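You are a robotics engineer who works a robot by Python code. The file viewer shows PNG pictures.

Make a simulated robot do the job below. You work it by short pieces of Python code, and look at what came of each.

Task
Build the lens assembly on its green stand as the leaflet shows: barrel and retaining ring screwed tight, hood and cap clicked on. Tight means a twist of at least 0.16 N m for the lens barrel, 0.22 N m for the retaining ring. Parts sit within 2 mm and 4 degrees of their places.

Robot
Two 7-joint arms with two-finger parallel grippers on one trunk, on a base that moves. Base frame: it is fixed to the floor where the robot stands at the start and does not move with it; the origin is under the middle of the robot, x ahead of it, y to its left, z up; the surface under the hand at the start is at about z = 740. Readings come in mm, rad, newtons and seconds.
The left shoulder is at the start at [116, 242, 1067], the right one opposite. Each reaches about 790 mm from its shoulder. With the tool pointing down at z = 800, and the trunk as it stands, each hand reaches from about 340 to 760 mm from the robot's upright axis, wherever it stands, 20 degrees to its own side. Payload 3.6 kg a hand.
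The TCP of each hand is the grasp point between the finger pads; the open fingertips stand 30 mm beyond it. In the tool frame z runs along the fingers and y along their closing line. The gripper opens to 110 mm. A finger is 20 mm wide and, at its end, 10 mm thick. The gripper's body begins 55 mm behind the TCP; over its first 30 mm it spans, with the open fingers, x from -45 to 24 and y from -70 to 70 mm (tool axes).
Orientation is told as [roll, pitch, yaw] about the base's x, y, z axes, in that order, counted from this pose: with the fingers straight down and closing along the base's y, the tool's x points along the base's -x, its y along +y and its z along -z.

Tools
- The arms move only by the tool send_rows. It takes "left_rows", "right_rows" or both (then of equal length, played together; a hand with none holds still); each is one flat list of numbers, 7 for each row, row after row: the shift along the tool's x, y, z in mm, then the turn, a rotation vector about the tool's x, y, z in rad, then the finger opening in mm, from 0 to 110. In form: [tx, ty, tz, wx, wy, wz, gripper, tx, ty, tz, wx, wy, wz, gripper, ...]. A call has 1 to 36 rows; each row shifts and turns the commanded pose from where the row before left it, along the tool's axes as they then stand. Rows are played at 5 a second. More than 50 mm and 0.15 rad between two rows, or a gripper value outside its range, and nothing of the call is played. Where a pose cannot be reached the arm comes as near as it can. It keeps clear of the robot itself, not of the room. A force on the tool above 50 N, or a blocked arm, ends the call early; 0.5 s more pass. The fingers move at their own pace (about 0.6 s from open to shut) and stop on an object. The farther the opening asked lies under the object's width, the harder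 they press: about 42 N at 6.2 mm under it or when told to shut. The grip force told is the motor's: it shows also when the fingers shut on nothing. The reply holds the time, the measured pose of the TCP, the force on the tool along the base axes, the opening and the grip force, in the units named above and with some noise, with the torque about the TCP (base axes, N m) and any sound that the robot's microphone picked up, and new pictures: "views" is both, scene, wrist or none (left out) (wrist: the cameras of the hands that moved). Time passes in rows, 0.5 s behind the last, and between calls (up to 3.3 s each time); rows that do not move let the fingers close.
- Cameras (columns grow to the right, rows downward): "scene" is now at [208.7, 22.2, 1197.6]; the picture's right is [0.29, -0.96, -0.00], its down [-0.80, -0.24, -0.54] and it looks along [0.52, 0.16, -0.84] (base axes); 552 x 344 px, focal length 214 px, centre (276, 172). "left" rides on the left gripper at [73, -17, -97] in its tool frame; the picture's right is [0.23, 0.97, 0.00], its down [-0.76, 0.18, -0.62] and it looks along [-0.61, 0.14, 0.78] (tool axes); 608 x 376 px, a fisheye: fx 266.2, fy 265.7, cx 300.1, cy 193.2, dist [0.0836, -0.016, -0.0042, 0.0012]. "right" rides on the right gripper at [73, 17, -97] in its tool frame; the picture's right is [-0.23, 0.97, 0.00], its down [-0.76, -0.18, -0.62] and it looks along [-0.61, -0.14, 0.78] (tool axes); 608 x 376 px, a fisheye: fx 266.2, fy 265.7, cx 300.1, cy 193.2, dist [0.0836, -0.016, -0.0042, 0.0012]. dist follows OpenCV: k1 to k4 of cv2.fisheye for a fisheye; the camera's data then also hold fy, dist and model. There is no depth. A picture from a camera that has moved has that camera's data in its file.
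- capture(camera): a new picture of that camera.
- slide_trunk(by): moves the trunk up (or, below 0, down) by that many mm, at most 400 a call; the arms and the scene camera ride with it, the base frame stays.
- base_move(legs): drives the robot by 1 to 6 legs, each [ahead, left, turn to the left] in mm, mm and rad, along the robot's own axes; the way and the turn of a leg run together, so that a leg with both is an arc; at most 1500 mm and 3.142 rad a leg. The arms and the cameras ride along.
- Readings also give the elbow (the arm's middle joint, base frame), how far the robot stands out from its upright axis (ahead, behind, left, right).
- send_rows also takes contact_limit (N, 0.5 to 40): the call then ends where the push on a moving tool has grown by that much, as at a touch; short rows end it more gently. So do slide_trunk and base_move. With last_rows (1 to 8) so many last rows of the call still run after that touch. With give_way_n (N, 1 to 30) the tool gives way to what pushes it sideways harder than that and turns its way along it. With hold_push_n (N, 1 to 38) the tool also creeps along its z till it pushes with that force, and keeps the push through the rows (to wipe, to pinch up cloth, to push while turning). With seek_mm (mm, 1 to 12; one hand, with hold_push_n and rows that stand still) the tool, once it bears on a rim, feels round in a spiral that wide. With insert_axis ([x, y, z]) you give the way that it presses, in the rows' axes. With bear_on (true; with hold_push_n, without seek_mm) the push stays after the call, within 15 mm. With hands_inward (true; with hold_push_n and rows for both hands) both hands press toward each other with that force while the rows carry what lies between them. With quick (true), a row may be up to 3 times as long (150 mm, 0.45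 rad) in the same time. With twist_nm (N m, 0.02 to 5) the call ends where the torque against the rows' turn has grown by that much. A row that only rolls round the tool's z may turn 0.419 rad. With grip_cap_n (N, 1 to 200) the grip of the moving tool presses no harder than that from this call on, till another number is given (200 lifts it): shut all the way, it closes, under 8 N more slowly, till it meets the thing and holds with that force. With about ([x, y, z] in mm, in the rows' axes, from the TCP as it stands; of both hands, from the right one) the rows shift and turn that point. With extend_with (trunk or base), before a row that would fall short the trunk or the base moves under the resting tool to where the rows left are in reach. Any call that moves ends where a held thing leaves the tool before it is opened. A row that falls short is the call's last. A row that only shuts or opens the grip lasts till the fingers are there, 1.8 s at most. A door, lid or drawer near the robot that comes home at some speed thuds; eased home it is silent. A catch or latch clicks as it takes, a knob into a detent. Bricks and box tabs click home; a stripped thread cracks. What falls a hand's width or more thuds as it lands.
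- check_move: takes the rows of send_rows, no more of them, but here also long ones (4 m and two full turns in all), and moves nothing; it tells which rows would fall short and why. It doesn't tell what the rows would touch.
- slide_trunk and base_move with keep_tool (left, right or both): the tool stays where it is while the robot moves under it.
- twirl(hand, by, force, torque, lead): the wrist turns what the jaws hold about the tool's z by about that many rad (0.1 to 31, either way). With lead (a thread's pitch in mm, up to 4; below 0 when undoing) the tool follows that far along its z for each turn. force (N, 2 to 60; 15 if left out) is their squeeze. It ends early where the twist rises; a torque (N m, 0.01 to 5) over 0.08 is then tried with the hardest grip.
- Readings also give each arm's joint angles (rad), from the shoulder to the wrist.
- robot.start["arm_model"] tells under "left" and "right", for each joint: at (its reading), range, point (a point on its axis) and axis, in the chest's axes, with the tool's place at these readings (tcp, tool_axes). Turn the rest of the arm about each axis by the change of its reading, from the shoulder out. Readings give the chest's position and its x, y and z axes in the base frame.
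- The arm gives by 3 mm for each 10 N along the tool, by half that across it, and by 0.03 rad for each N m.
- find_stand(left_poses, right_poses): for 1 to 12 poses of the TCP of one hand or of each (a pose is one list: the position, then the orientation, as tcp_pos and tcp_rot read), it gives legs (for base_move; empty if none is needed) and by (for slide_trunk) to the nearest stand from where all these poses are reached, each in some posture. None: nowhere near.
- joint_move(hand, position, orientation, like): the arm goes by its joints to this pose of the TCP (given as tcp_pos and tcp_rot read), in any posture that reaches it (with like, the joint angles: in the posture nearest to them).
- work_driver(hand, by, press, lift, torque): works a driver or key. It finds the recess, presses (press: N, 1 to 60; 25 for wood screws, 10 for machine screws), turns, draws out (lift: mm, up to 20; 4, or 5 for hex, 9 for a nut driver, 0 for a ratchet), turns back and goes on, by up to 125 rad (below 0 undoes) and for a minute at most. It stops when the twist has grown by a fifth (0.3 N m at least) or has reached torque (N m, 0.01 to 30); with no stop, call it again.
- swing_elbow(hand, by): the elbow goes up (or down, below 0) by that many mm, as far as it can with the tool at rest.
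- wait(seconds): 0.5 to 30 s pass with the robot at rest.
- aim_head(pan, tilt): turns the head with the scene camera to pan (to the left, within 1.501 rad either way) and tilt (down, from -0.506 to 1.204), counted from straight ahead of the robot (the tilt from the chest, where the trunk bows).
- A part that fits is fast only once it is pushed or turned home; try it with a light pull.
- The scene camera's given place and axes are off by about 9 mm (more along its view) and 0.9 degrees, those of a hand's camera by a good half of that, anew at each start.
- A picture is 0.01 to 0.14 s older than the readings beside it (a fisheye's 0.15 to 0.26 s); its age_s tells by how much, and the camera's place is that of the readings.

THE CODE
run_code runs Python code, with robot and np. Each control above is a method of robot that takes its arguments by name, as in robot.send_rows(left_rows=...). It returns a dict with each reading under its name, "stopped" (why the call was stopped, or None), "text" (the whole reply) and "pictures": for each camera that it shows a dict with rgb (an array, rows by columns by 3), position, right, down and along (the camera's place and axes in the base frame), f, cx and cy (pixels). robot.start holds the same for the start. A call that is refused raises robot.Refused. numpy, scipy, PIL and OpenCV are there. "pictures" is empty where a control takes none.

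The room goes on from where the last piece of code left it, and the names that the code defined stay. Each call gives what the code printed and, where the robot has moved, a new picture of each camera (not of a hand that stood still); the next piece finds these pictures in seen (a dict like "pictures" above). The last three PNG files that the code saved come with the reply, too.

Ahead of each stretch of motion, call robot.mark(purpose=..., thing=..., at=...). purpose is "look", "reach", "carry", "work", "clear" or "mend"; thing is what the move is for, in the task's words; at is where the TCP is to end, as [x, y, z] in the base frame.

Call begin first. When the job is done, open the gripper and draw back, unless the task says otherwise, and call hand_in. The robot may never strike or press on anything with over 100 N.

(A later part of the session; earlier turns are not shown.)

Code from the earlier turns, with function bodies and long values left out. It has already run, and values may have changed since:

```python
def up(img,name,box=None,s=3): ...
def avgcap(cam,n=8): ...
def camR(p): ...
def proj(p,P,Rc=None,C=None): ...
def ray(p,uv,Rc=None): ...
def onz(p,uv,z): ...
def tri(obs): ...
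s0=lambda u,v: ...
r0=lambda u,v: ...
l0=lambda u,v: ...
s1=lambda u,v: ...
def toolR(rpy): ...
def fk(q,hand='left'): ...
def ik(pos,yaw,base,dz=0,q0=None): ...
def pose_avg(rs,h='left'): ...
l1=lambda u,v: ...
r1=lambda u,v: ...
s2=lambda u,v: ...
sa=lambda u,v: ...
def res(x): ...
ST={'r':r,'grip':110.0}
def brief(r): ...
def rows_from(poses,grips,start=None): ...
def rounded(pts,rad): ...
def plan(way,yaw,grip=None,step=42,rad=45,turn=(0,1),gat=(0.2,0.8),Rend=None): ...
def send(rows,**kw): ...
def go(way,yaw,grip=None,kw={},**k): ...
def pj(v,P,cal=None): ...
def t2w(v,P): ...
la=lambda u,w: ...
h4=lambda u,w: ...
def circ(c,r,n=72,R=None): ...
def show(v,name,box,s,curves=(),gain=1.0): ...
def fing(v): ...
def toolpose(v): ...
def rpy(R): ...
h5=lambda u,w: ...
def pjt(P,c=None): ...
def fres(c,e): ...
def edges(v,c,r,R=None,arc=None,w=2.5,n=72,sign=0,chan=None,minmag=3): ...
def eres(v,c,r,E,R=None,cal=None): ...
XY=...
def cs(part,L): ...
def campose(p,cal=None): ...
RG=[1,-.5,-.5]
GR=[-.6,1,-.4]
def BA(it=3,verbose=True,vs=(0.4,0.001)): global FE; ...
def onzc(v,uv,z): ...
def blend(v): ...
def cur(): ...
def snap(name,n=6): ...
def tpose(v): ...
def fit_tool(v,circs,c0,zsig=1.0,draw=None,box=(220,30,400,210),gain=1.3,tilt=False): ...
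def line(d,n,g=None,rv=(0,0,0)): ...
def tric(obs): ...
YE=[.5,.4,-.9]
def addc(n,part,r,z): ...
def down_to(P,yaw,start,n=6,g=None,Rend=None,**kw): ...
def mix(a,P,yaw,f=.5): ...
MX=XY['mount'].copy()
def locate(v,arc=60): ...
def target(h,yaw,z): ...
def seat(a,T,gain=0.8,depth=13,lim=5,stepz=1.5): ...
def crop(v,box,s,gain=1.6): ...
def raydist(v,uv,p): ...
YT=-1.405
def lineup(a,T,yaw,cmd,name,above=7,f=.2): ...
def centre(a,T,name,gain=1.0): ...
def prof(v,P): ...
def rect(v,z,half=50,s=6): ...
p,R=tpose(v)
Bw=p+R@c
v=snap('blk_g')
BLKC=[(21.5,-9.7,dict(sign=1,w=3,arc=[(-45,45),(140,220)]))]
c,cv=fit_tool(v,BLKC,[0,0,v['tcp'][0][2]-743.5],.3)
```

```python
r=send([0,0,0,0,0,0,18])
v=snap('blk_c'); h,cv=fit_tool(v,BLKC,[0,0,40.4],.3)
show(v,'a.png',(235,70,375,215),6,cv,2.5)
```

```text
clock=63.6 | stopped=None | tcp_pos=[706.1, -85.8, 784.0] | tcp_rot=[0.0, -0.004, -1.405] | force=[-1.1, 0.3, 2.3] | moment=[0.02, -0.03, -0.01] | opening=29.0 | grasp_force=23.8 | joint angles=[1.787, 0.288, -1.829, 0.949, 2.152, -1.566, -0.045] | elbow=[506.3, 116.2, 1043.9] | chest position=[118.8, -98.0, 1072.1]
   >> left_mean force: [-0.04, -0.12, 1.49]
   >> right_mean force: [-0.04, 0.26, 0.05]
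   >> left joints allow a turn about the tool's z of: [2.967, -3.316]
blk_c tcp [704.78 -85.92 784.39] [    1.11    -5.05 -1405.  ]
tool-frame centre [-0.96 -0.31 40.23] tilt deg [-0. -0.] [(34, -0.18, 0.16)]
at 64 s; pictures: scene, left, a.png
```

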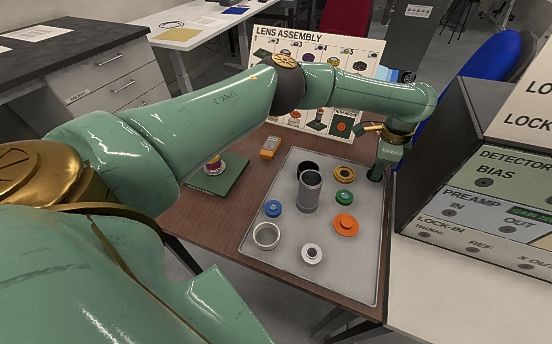

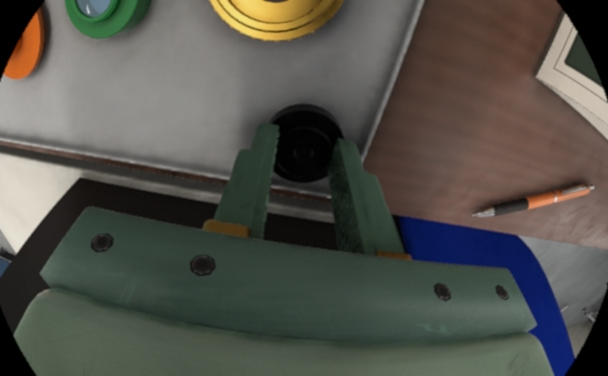

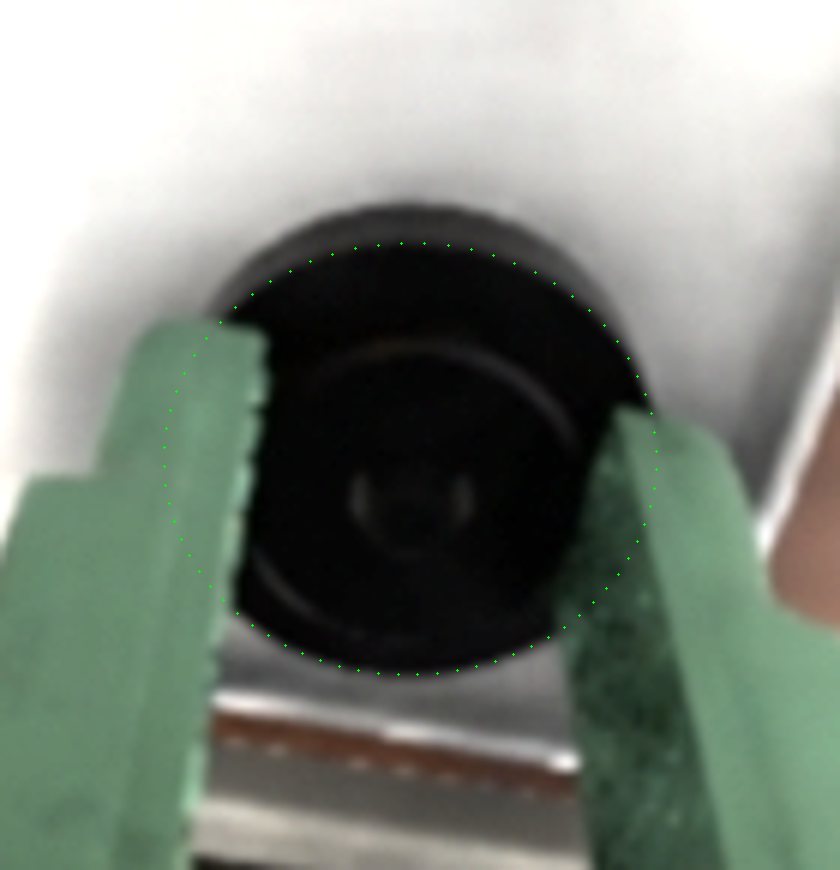

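```python
_cur=cur
def cur():
    p,R=_cur(); e=rpy(R); return p,toolR([e[0]*.4,e[1]*.4,e[2]])
robot.mark(purpose='carry',thing='black aperture disc',at=[MX[0],MX[1],856])
p,R=cur(); T=target(h,-0.6,815.8+h[2]); Hh=T+[0,0,17]
go([[p[0],p[1]+6,850],[680,-20,922],[*T[:2],922],Hh],-0.6,rad=[40,40,40],turn=(0.22,0.85),step=38)
v=snap('m4')
h,cv=fit_tool(v,BLKC,h,.3)
a,cv2_=locate(v,50); T=target(h,-0.6,815.8+h[2]); print('to go',T-a[0])
show(v,'a.png',(220,30,400,210),6,cv+cv2_,1.6)
```

```text
clock=67.6 | stopped=None | tcp_pos=[481.9, 312.6, 871.5] | tcp_rot=[0.002, 0.002, -0.598] | force=[-0.1, -0.1, 0.4] | moment=[-0.01, -0.03, 0.03] | opening=28.9 | grasp_force=23.6 | joint angles=[2.487, 1.869, -2.1, 2.147, 2.231, -2.171, 0.726] | elbow=[223.2, 439.8, 1013.7] | chest position=[119.0, -97.8, 1072.1]
   >> left joints allow a turn about the tool's z of: [4.014, -2.269]
m4 tcp [482.22 312.05 872.12] [   0.85    1.41 -597.06]
tool-frame centre [-0.79 -0.32 39.9 ] tilt deg [-0. -0.] [(30, -0.24, 0.21)]
tool-frame centre [ -3.84   1.   105.23] tilt deg [-0. -0.] [(20, -0.05, 0.19)]
vision tcp [480.91 312.62 872.13]
to go [  3.2   -0.46 -16.43]
at 68 s; pictures: scene, left, a.png
```

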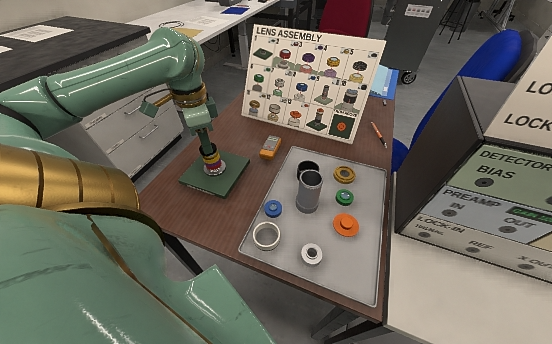

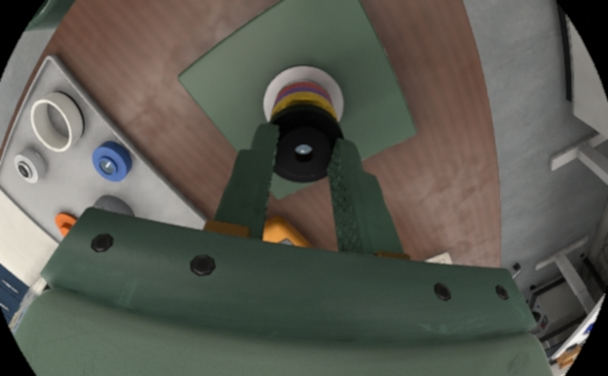

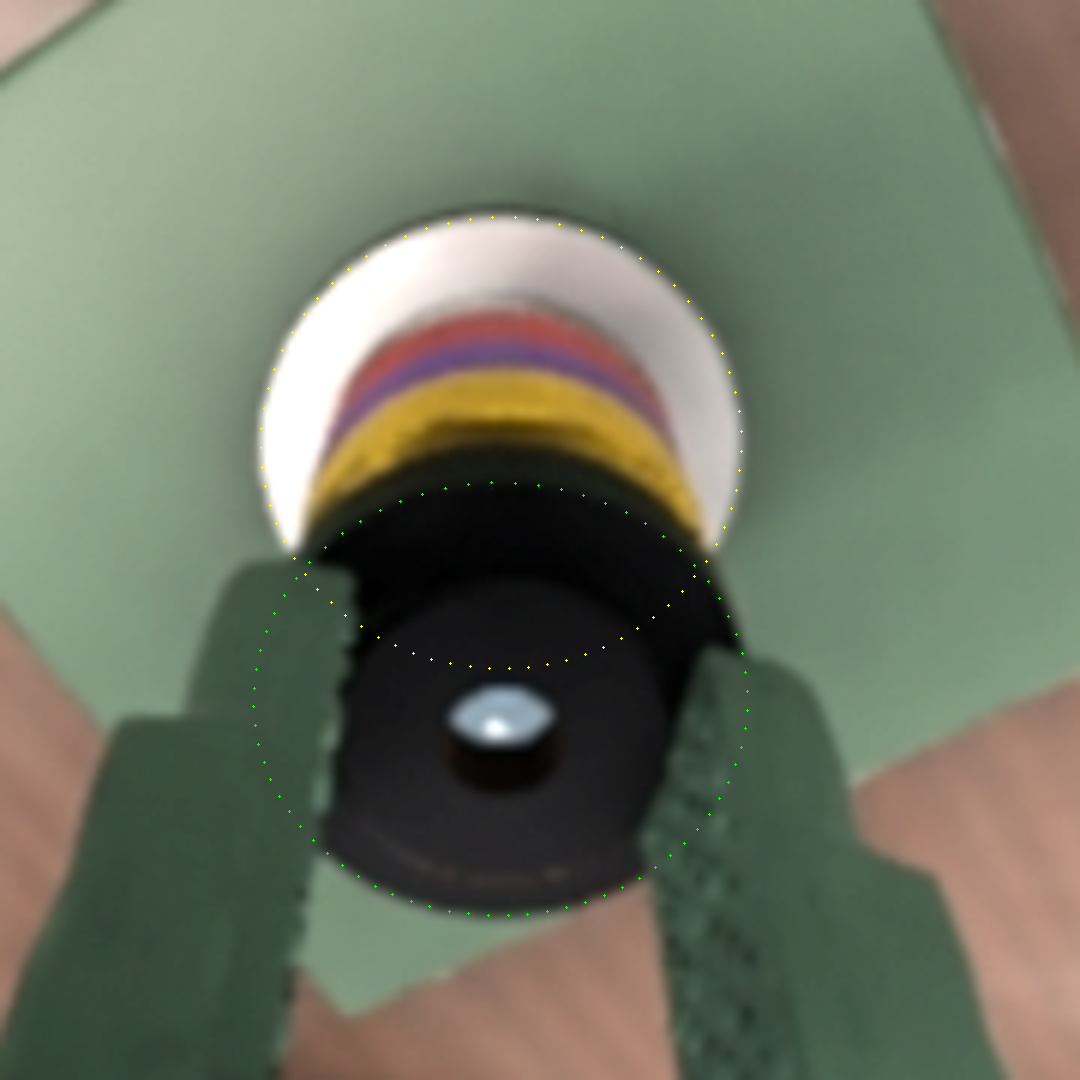

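```python
a,_=locate(v,95)
a=lineup(a,T,-0.6,Hh,'m4b',f=.3)
seat(a,T,gain=.6,depth=12)
v=snap('m4c'); a,cv=locate(v,80); print('off',T-a[0])
h2,cv=fit_tool(v,BLKC,h,.3)
show(v,'a.png',(235,50,375,205),7,[],1.6)
```

```text
tool-frame centre [ -3.9    0.98 105.28] tilt deg [ 0. -0.] [(38, 0.1, 0.18)]
vision tcp [480.88 312.67 872.18]
clock=68.6 | stopped=None | tcp_pos=[485.1, 312.7, 862.7] | tcp_rot=[-0.001, -0.001, -0.594] | force=[0.1, -0.2, -0.1] | moment=[-0.04, 0.01, -0.01] | opening=28.9 | grasp_force=23.9 | joint angles=[2.489, 1.862, -2.133, 2.133, 2.189, -2.126, 0.695] | elbow=[226.0, 439.9, 1014.2] | chest position=[118.9, -97.8, 1072.1]
   >> left joints allow a turn about the tool's z of: [3.84, -2.443]
m4b tcp [485.32 312.04 863.26] [  -1.02   -1.42 -594.41]
tool-frame centre [-0.62 -0.21 96.38] tilt deg [-0. -0.] [(24, 0.0, 0.2)]
vision tcp [484.13 312.12 863.28]
left to go [-0.01  0.03 -7.58]
clock=70.6 | stopped=stopped in row 7 (left hand): the force on the tool changed by as much as was asked; the commanded pose now lies on the row's line, as far along as the tool got | tcp_pos=[485.9, 311.0, 857.9] | tcp_rot=[0.001, -0.001, -0.594] | force=[-0.8, -0.5, 2.5] | moment=[0.01, 0.01, 0.0] | opening=28.9 | grasp_force=23.6 | joint angles=[2.482, 1.861, -2.152, 2.135, 2.159, -2.093, 0.679] | elbow=[226.4, 440.5, 1016.5] | chest position=[118.6, -97.9, 1072.1]
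   >> left joints allow a turn about the tool's z of: [3.84, -2.443]
   >> stopped in row 7 (left hand): the force on the tool changed by as much as was asked; the commanded pose now lies on the row's line, as far along as the tool got
m4c tcp [485.65 310.34 858.36] [   1.08   -1.24 -595.03]
tool-frame centre [ 0.01  0.07 91.48] tilt deg [ 0. -0.] [(32, 0.0, 0.15)]
vision tcp [484.4  311.36 858.38]
off [-0.29  0.8  -2.68]
tool-frame centre [-0.7  -0.3  39.76] tilt deg [-0. -0.] [(29, -0.2, 0.15)]
at 71 s; pictures: scene, left, a.png
```

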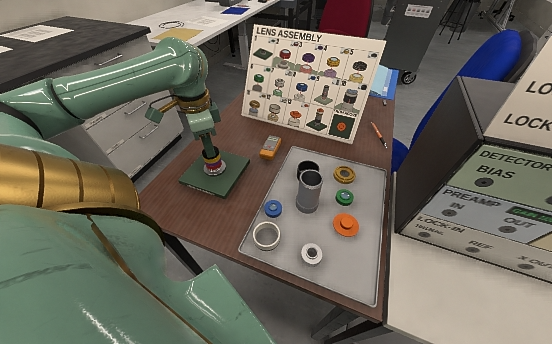

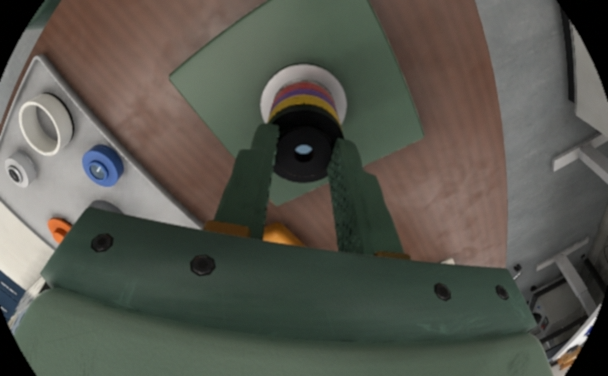

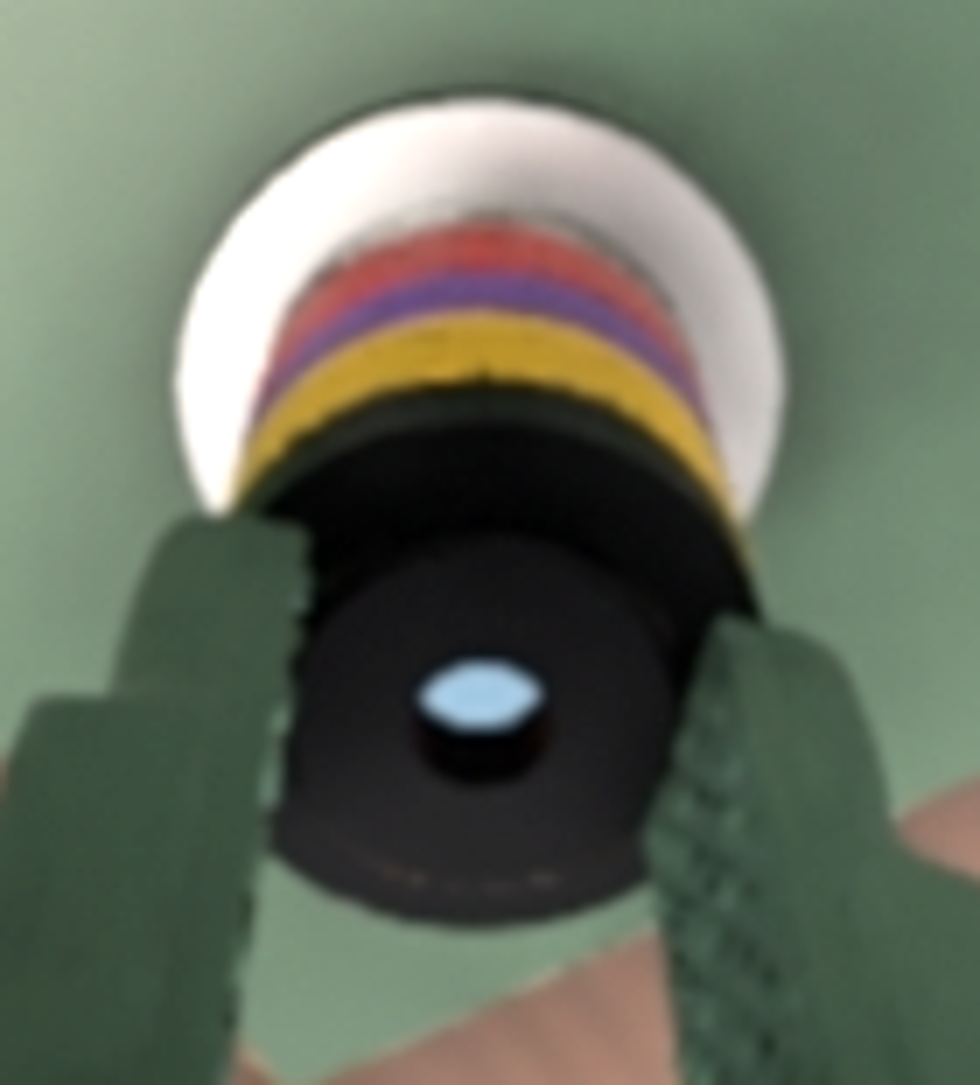

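```python
def release(a,T,g,thing,gain=.8):
    robot.mark(purpose='clear',thing=thing,at=[float(x) for x in a[0]])
    d=a[1].T@np.r_[(T-a[0])[:2]*gain,0.1]
    rows=(list(d)+[0,0,0,ST['grip']] if np.hypot(d[0],d[1])>.45 else [])+[0,0,0,0,0,0,g]
    return send(rows)
release(a,T,56,'black aperture disc')
robot.mark(purpose='reach',thing='green lens',at=[*XY['green'],776])
p,R=cur()
go([[p[0],p[1],910],[*XY['green'],910],[*XY['green'],815]],-0.4,rad=[25,45],turn=(0.1,0.8))
v=snap('grn_h')
p,R=tpose(v); GRNC=[(22,-12.6,dict(sign=-1,chan=GR,w=4,arc=[(-50,50),(130,230)])),(11.2,-17,dict(sign=1,chan=GR,w=4))]
c,cv=fit_tool(v,GRNC,R.T@(np.r_[XY['green'],743.5]-p),.3,'a.png'); print(p+R@c)
```

```text
clock=71.2 | stopped=None | tcp_pos=[484.2, 310.9, 856.0] | tcp_rot=[0.001, 0.0, -0.594] | force=[0.5, 0.3, -0.7] | moment=[-0.01, 0.0, 0.03] | opening=55.5 | grasp_force=0.0 | joint angles=[2.48, 1.864, -2.149, 2.136, 2.159, -2.094, 0.679] | elbow=[226.4, 439.3, 1017.0] | chest position=[118.9, -97.9, 1072.1]
   >> left joints allow a turn about the tool's z of: [3.84, -2.443]
clock=74.4 | stopped=None | tcp_pos=[585.5, -39.6, 816.4] | tcp_rot=[0.0, 0.004, -0.408] | force=[-0.9, 0.9, -0.1] | moment=[-0.01, 0.01, -0.01] | opening=55.5 | grasp_force=0.1 | joint angles=[2.019, 0.607, -2.004, 1.745, 2.082, -1.452, 1.346] | elbow=[495.9, 217.5, 1106.6] | chest position=[118.9, -98.0, 1072.1]
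   >> left joints allow a turn about the tool's z of: [4.887, -1.92]
grn_h tcp [585.55 -39.75 816.5 ] [   0.55    3.54 -408.48]
tool-frame centre [-1.09  0.82 72.95] tilt deg [ 0. -0.] [(40, 0.1, 0.16), (72, -0.2, 0.21)]
[586.65 -39.29 743.54]
at 74 s; pictures: scene, left, a.png
```

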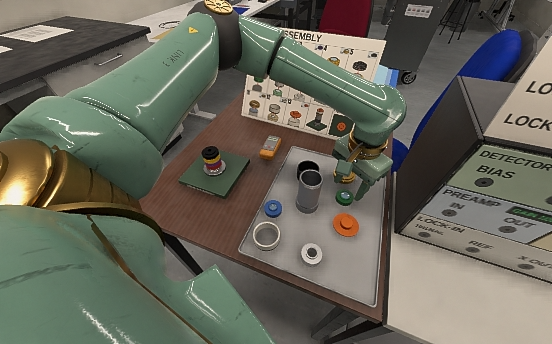

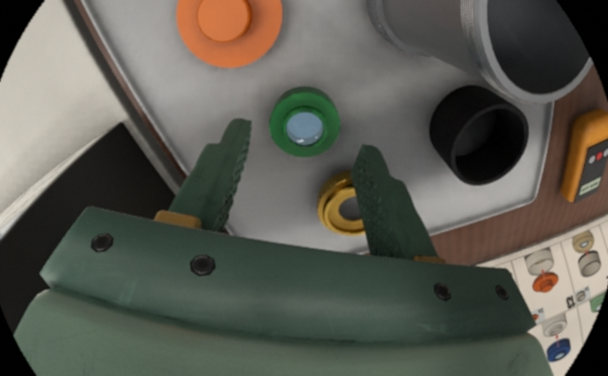

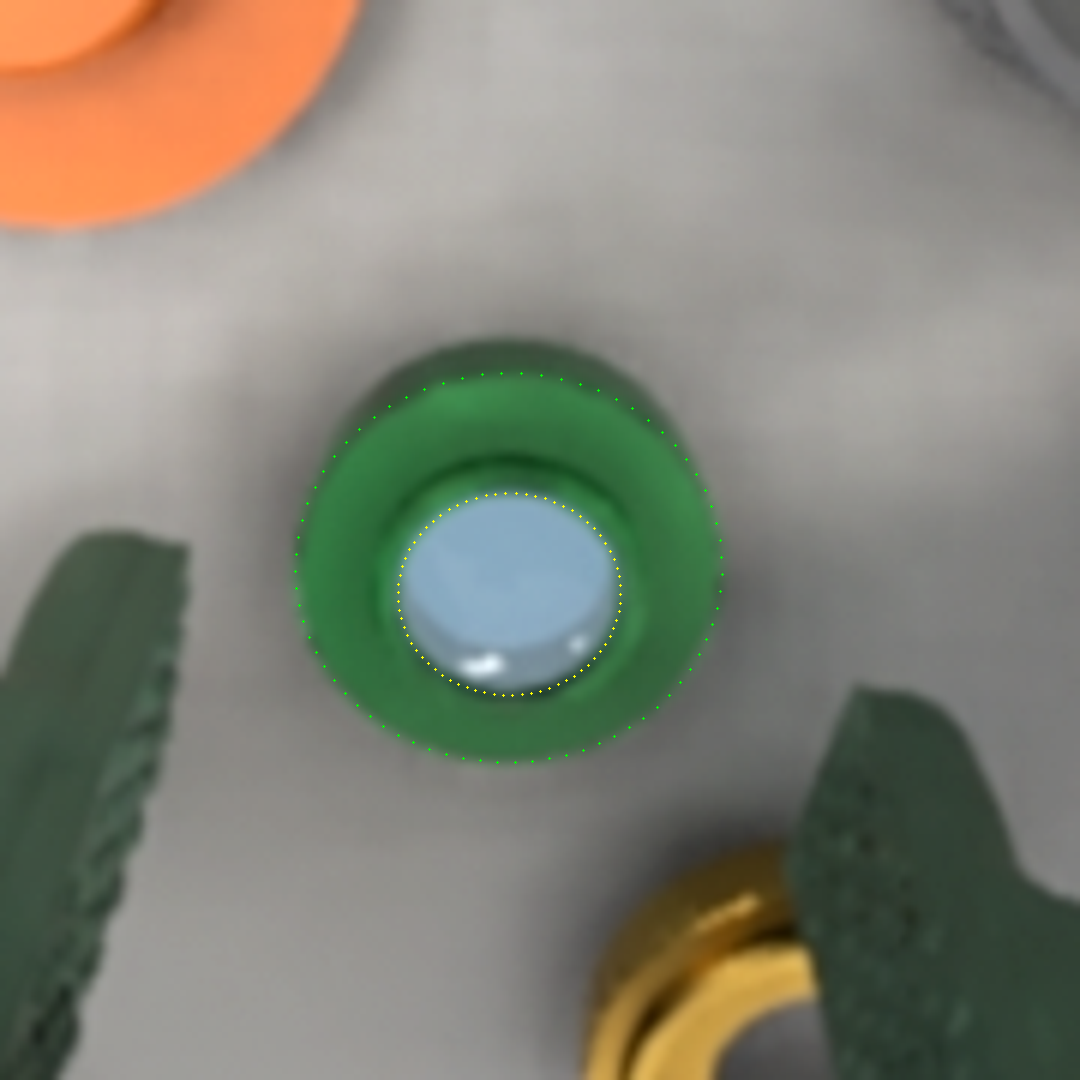

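```python
def grab(name,P,yaw,start,circs,width=43,close=30,n=4,floor=743.5):
    down_to(P,yaw,start,n=n)
    v=snap(name+'_g'); c,cv=fit_tool(v,circs,[0,0,v['tcp'][0][2]-floor],.3)
    p,R=tpose(v); ne=sum(len(edges(v,p+R@(c+[0,0,dz]),r,R,**dict(kw,w=1.2))[0]) for r,dz,kw in circs)
    if ST['r']['stopped'] or abs(c[0])>2.5 or abs(c[1])>3 or ne<25:
        show(v,'a.png',(150,0,470,260),4,cv,1.3); raise RuntimeError('not centred')
    r=send(([0,c[1]*.7,0,0,0,0,ST['grip']] if abs(c[1])>1.2 else [])+[0,0,0,0,0,0,close])
    assert abs(r['left_opening']-width)<2.5
    v2=snap(name+'_c'); zg=(v['tcp'][0][2]+v2['tcp'][0][2])/2
    h,cv=fit_tool(v2,circs,[c[0],0,zg-floor],.3); print('zg',zg); return h
h=grab('grn',[*(p+R@c)[:2],776.5],-0.4,mix((p,R),[*XY['green'],815],-0.4,.3),GRNC)
robot.mark(purpose='carry',thing='green lens',at=[MX[0],MX[1],860])
p,R=cur(); T=target(h,-0.6,827.3+h[2]); Hh=T+[1,-0.5,17]
go([[p[0],p[1],925],[*Hh[:2],925],Hh],-0.6,rad=[50,35],turn=(0.25,0.85),step=40)
v=snap('m5')
h,cv=fit_tool(v,GRNC[1:],h,.2)
a,cv2_=locate(v,80); T=target(h,-0.6,827.3+h[2]); print('to go',T-a[0])
show(v,'a.png',(220,30,400,210),5,cv+cv2_,1.6)
```

```text
clock=75.7 | stopped=None | tcp_pos=[585.5, -37.7, 775.7] | tcp_rot=[-0.004, -0.003, -0.399] | force=[0.4, 0.0, -0.3] | moment=[0.0, 0.0, 0.01] | opening=55.5 | grasp_force=0.1 | joint angles=[1.929, 0.595, -2.012, 1.714, 1.979, -1.379, 1.335] | elbow=[498.7, 212.3, 1077.5] | chest position=[118.9, -98.0, 1072.1]
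   >> left joints allow a turn about the tool's z of: [4.538, -1.92]
grn_g tcp [585.84 -38.87 775.79] [  -4.27   -3.23 -399.26]
tool-frame centre [-0.08 -0.37 32.24] tilt deg [-0.  0.] [(40, 0.21, 0.33), (71, -0.19, 0.42)]
clock=76.4 | stopped=None | tcp_pos=[586.8, -40.2, 776.4] | tcp_rot=[-0.004, -0.001, -0.399] | force=[0.5, 0.5, 1.4] | moment=[0.01, -0.07, -0.02] | opening=42.6 | grasp_force=16.0 | joint angles=[1.929, 0.595, -2.012, 1.712, 1.981, -1.381, 1.335] | elbow=[497.1, 213.6, 1079.6] | chest position=[118.9, -97.9, 1072.1]
   >> left_mean force: [0.01, -0.08, 0.47]
   >> right_mean force: [-0.17, 0.03, 0.0]
   >> left joints allow a turn about the tool's z of: [4.538, -1.92]
grn_c tcp [586.73 -40.47 777.37] [  -4.61   -2.73 -398.6 ]
tool-frame centre [ 0.27 -0.07 32.44] tilt deg [-0. -0.] [(40, 0.11, 0.33), (72, -0.29, 0.33)]
zg 776.5793648100228
clock=80.0 | stopped=None | tcp_pos=[484.6, 312.9, 873.6] | tcp_rot=[0.002, -0.001, -0.594] | force=[0.4, -0.7, 0.5] | moment=[0.0, -0.01, -0.01] | opening=42.5 | grasp_force=24.7 | joint angles=[2.532, 1.866, -2.129, 2.135, 2.244, -2.199, 0.738] | elbow=[227.8, 439.1, 1012.8] | chest position=[117.2, -98.5, 1073.3]
   >> left joints allow a turn about the tool's z of: [3.84, -2.269]
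m5 tcp [484.04 313.   874.03] [   2.12   -1.28 -594.84]
tool-frame centre [ 0.32 -0.18 32.4 ] tilt deg [-0. -0.] [(72, -0.1, 0.25)]
tool-frame centre [ -0.93  -0.97 107.21] tilt deg [-0. -0.] [(32, 0.19, 0.3)]
vision tcp [484.12 312.66 874.11]
to go [  0.82  -1.25 -14.41]
at 80 s; pictures: scene, left, a.png
```

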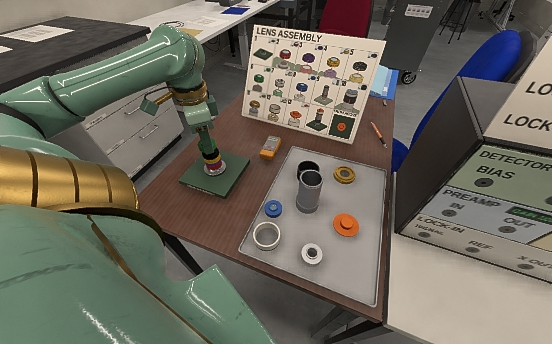

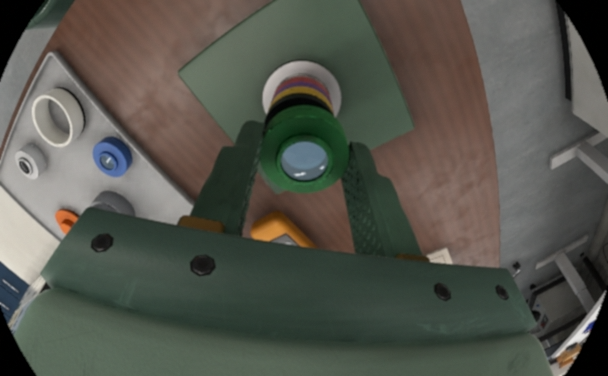

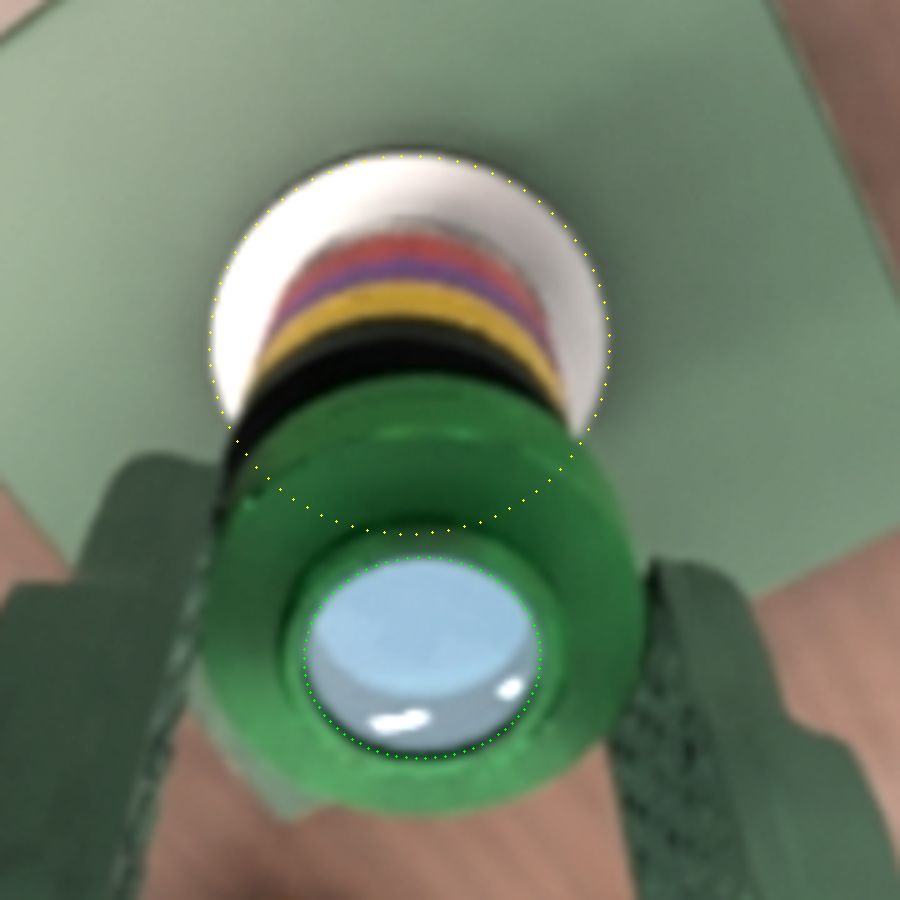

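```python
def stackpos(v,a,L):
    p,R=a; out=[]
    for z,kw in L:
        c,_=fit_tool(v,[(22,0,dict(dict(arc=(-55,55),w=2.2),**kw))],R.T@(np.r_[MX,z]-p),.01); out.append((p+R@c)[:2]-MX); print('   z',z,'offset',out[-1])
    return np.array(out)
SL=[(778,dict(sign=-1,chan=RG)),(792,dict(sign=-1,chan=[-.7,0,.7])),(802,dict(sign=-1,chan=YE)),(817.3,dict(sign=1,chan=YE))]
o=stackpos(v,a,SL)
fit_tool(v,[(22,0,dict(sign=-1,chan=GR,arc=(-55,55)))],h,.01)
T[:2]+=o[-1]*.5
a=lineup(a,T,-0.6,Hh,'m5b',f=.3)
seat(a,T,gain=.6,depth=12)
v=snap('m5c'); a,cv=locate(v,80); print('off',T-a[0])
SL.append((827.3,dict(sign=-1,chan=GR))); o=stackpos(v,a,SL)
show(v,'a.png',(235,50,375,205),7,[],1.6)
```

```text
tool-frame centre [-1.1  -1.37 96.11] tilt deg [0. 0.] [(22, -0.02, 0.1)]
   z 778 offset [-0.1  -0.44]
tool-frame centre [-1.14 -1.67 82.11] tilt deg [-0. -0.] [(19, 0.01, 0.12)]
   z 792 offset [-0.27 -0.73]
tool-frame centre [-1.59 -1.78 72.11] tilt deg [-0. -0.] [(22, -0.01, 0.19)]
   z 802 offset [ 0.02 -1.08]
tool-frame centre [-1.3  -2.15 56.81] tilt deg [-0. -0.] [(22, -0.05, 0.55)]
   z 817.3 offset [-0.46 -1.24]
tool-frame centre [ 0.78 -0.36 32.4 ] tilt deg [-0. -0.] [(22, 0.04, 0.28)]
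clock=81.0 | stopped=None | tcp_pos=[484.3, 311.0, 867.0] | tcp_rot=[0.003, -0.001, -0.604] | force=[-0.3, -0.5, -1.0] | moment=[0.02, -0.03, 0.0] | opening=42.5 | grasp_force=24.7 | joint angles=[2.532, 1.871, -2.155, 2.142, 2.208, -2.164, 0.714] | elbow=[228.8, 434.8, 1011.2] | chest position=[117.2, -98.6, 1073.3]
   >> left joints allow a turn about the tool's z of: [3.84, -2.443]
m5b tcp [483.66 311.2  867.11] [   1.96   -1.15 -602.71]
tool-frame centre [ -0.49   0.36 100.23] tilt deg [-0. -0.] [(24, 0.0, 0.2)]
vision tcp [483.77 311.32 867.13]
left to go [ 0.94 -0.53 -7.43]
clock=83.0 | stopped=stopped in row 8 (left hand): the force on the tool changed by as much as was asked; the commanded pose now lies on the row's line, as far along as the tool got | tcp_pos=[485.2, 311.4, 860.1] | tcp_rot=[0.001, -0.001, -0.604] | force=[0.9, 0.5, 2.2] | moment=[-0.01, 0.04, 0.01] | opening=42.5 | grasp_force=25.0 | joint angles=[2.539, 1.871, -2.19, 2.133, 2.171, -2.128, 0.689] | elbow=[224.5, 439.9, 1013.8] | chest position=[117.9, -98.6, 1074.6]
   >> left joints allow a turn about the tool's z of: [3.84, -2.443]
   >> stopped in row 8 (left hand): the force on the tool changed by as much as was asked; the commanded pose now lies on the row's line, as far along as the tool got
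m5c tcp [485.08 311.07 860.01] [   0.96   -2.61 -602.74]
tool-frame centre [ 0.5   0.09 93.17] tilt deg [-0. -0.] [(32, 0.1, 0.19)]
vision tcp [484.69 311.15 860.07]
off [ 0.03 -0.36 -0.37]
tool-frame centre [ 0.29 -0.17 82.07] tilt deg [0. 0.] [(22, -0.01, 0.2)]
   z 778 offset [-0.01 -0.32]
tool-frame centre [ 0.61 -0.44 68.07] tilt deg [-0.  0.] [(20, -0.01, 0.1)]
   z 792 offset [-0.46 -0.36]
tool-frame centre [ 0.47 -0.44 58.07] tilt deg [-0. -0.] [(22, 0.01, 0.14)]
   z 802 offset [-0.38 -0.43]
tool-frame centre [ 0.52 -0.3  42.77] tilt deg [-0. -0.] [(22, 0.05, 0.33)]
   z 817.3 offset [-0.38 -0.28]
tool-frame centre [ 0.61 -0.11 32.77] tilt deg [-0. -0.] [(22, -0.05, 0.18)]
   z 827.3 offset [-0.37 -0.06]
at 83 s; pictures: scene, left, a.png
```

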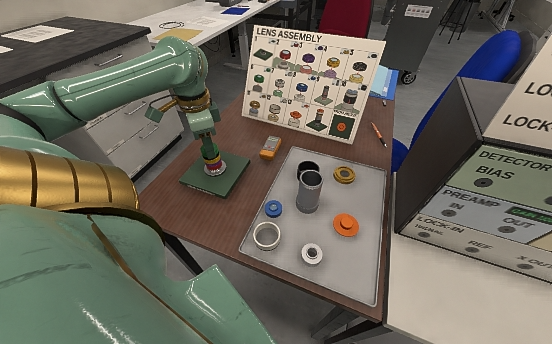

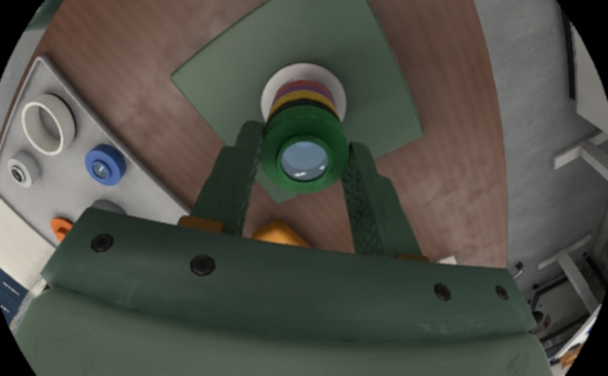

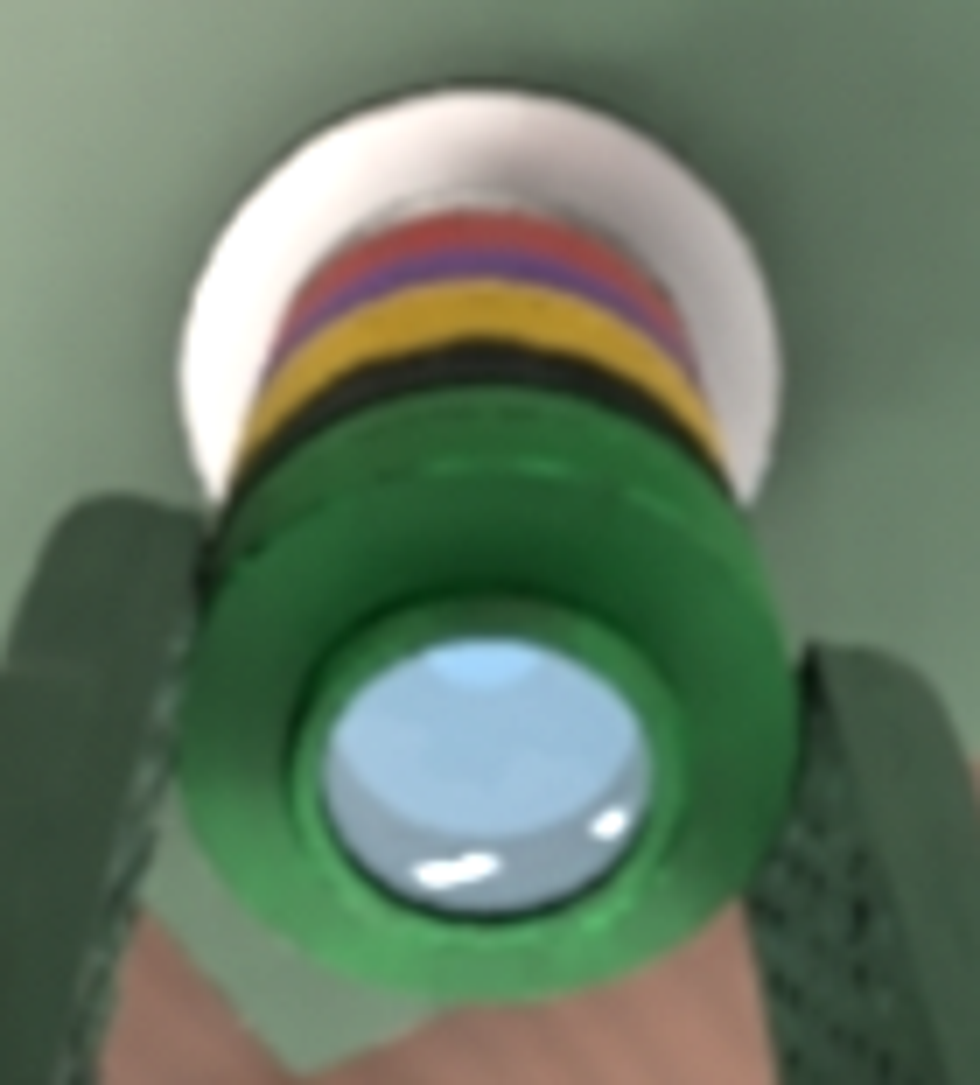

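```python
release(a,a[0],56,'green lens')
robot.mark(purpose='reach',thing='white spacer',at=[*XY['white'],778])
p,R=cur()
go([[p[0],p[1],905],[462,90,905],[*XY['white'],885],[*XY['white'],822]],-0.6,rad=[20,70,35])
v=snap('wht_h')
p,R=tpose(v); WHC=[(21.8,-19.7,dict(sign=-1,w=4,arc=[(-50,50),(130,230)])),(10.3,-24.2,dict(sign=1,w=3))]
c,cv=fit_tool(v,WHC,R.T@(np.r_[XY['white'],743.5]-p),.3,'a.png',gain=1); print(p+R@c)
```

```text
clock=83.7 | stopped=None | tcp_pos=[485.1, 312.1, 860.6] | tcp_rot=[0.001, -0.001, -0.604] | force=[0.4, 0.6, 0.6] | moment=[0.02, -0.02, 0.02] | opening=56.9 | grasp_force=0.0 | joint angles=[2.536, 1.873, -2.187, 2.135, 2.171, -2.131, 0.689] | elbow=[224.5, 439.9, 1013.8] | chest position=[118.0, -98.5, 1074.6]
   >> left_mean force: [0.16, -0.61, 0.99]
   >> right_mean force: [-0.16, -0.3, 0.17]
   >> left joints allow a turn about the tool's z of: [3.84, -2.443]
clock=86.7 | stopped=None | tcp_pos=[405.3, -32.4, 820.8] | tcp_rot=[-0.001, -0.001, -0.601] | force=[0.1, -0.2, 0.1] | moment=[-0.03, 0.02, -0.01] | opening=56.9 | grasp_force=0.1 | joint angles=[2.091, 0.611, -2.063, 2.4, 1.855, -1.405, 1.803] | elbow=[487.8, 222.7, 1124.0] | chest position=[118.3, -98.7, 1074.1]
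   >> left joints allow a turn about the tool's z of: [5.411, -1.222]
wht_h tcp [405.71 -32.3  820.77] [  -0.49   -0.73 -601.06]
tool-frame centre [ 1.03  2.76 78.83] tilt deg [0. 0.] [(40, -0.0, 0.24), (72, 0.2, 0.1)]
[406.45 -29.5  741.94]
at 87 s; pictures: scene, left, a.png
```

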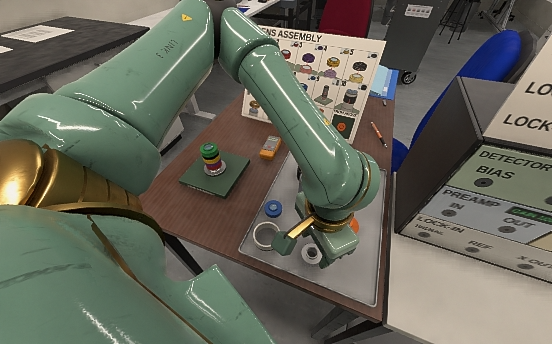

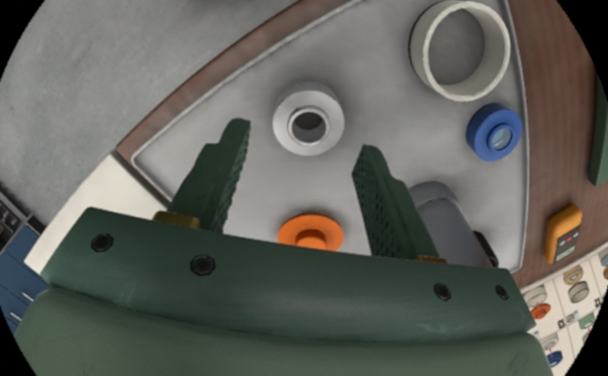

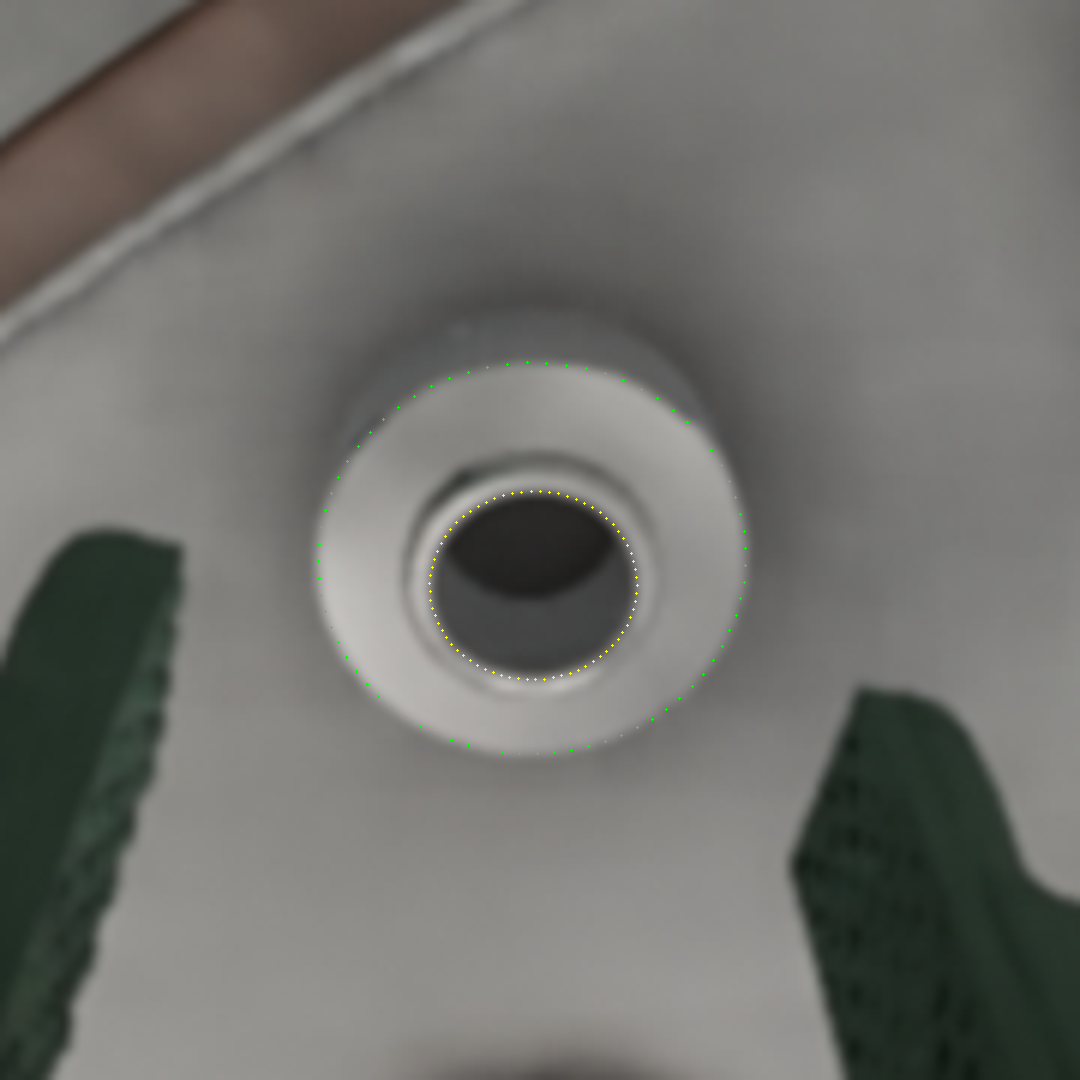

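```python
h=grab('wht',[406,-29.6,778],-0.6,mix((p,R),[*XY['white'],822],-0.6,.2),WHC)
robot.mark(purpose='carry',thing='white spacer',at=[MX[0],MX[1],876])
p,R=cur(); T=target(h,-0.6,841.2+h[2]); Hh=T+[1,-1,17]
go([[p[0],p[1],895],[460,90,925],[*Hh[:2],925],Hh],-0.6,rad=[45,70,28],step=40)
v=snap('m6')
h,cv=fit_tool(v,[(21.8,-19.7,dict(sign=-1,w=2,arc=(130,230))),(10.3,-24.2,dict(sign=1,w=2))],h,.2)
a,cv2_=locate(v,80); T=target(h,-0.6,841.2+h[2]); print('to go',T-a[0]); o=stackpos(v,a,SL)
show(v,'a.png',(220,30,400,210),5,cv+cv2_,1.2)
```

```text
clock=88.0 | stopped=None | tcp_pos=[406.4, -28.7, 779.1] | tcp_rot=[0.0, -0.001, -0.603] | force=[-0.4, -0.2, -0.7] | moment=[-0.01, 0.06, 0.0] | opening=56.9 | grasp_force=0.1 | joint angles=[1.974, 0.609, -2.115, 2.361, 1.693, -1.379, 1.81] | elbow=[495.4, 217.8, 1091.5] | chest position=[118.3, -98.7, 1074.1]
   >> left joints allow a turn about the tool's z of: [4.887, -1.222]
wht_g tcp [406.16 -28.85 778.73] [  -0.41   -1.65 -603.75]
tool-frame centre [-0.55 -1.23 35.77] tilt deg [0. 0.] [(40, -0.0, 0.43), (72, 0.1, 0.2)]
clock=88.9 | stopped=None | tcp_pos=[406.1, -29.4, 779.6] | tcp_rot=[-0.002, -0.001, -0.603] | force=[0.1, 0.6, 1.0] | moment=[-0.02, 0.03, 0.03] | opening=43.1 | grasp_force=17.5 | joint angles=[1.974, 0.606, -2.115, 2.36, 1.696, -1.379, 1.812] | elbow=[496.9, 218.5, 1090.4] | chest position=[118.4, -98.7, 1074.1]
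   >> left joints allow a turn about the tool's z of: [4.887, -1.222]
wht_c tcp [405.57 -29.46 779.85] [  -1.46    0.03 -602.19]
tool-frame centre [-0.34  0.04 35.38] tilt deg [ 0. -0.] [(39, -0.1, 0.63), (72, 0.0, 0.15)]
zg 779.2904636004819
clock=92.3 | stopped=None | tcp_pos=[487.0, 310.2, 891.6] | tcp_rot=[0.001, -0.001, -0.596] | force=[0.3, -0.3, 0.5] | moment=[-0.02, 0.03, -0.02] | opening=42.9 | grasp_force=25.2 | joint angles=[2.513, 1.841, -2.066, 2.136, 2.318, -2.248, 0.785] | elbow=[231.4, 439.2, 1018.6] | chest position=[118.9, -98.2, 1072.7]
   >> left joints allow a turn about the tool's z of: [4.014, -2.269]
m6 tcp [485.88 310.16 891.48] [   1.44   -1.41 -596.05]
tool-frame centre [-0.45  0.1  35.37] tilt deg [-0. -0.] [(20, -0.4, 0.14), (72, 0.1, 0.21)]
tool-frame centre [  1.87  -0.16 124.61] tilt deg [ 0. -0.] [(32, 0.05, 0.14)]
vision tcp [485.97 310.48 891.51]
to go [ -1.82   1.13 -14.95]
tool-frame centre [  2.1   -0.45 113.51] tilt deg [0. 0.] [(22, -0.0, 0.2)]
   z 778 offset [-0.37 -0.11]
tool-frame centre [ 2.37 -0.72 99.51] tilt deg [-0.  0.] [(15, 0.01, 0.09)]
   z 792 offset [-0.77 -0.19]
tool-frame centre [ 2.05 -0.61 89.51] tilt deg [-0. -0.] [(22, -0.02, 0.12)]
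   z 802 offset [-0.47 -0.28]
tool-frame centre [ 2.03 -0.48 74.21] tilt deg [-0. -0.] [(22, 0.01, 0.47)]
   z 817.3 offset [-0.41 -0.19]
tool-frame centre [ 2.42 -0.45 64.21] tilt deg [ 0. -0.] [(22, 0.0, 0.15)]
   z 827.3 offset [-0.74  0.05]
at 92 s; pictures: scene, left, a.png
```

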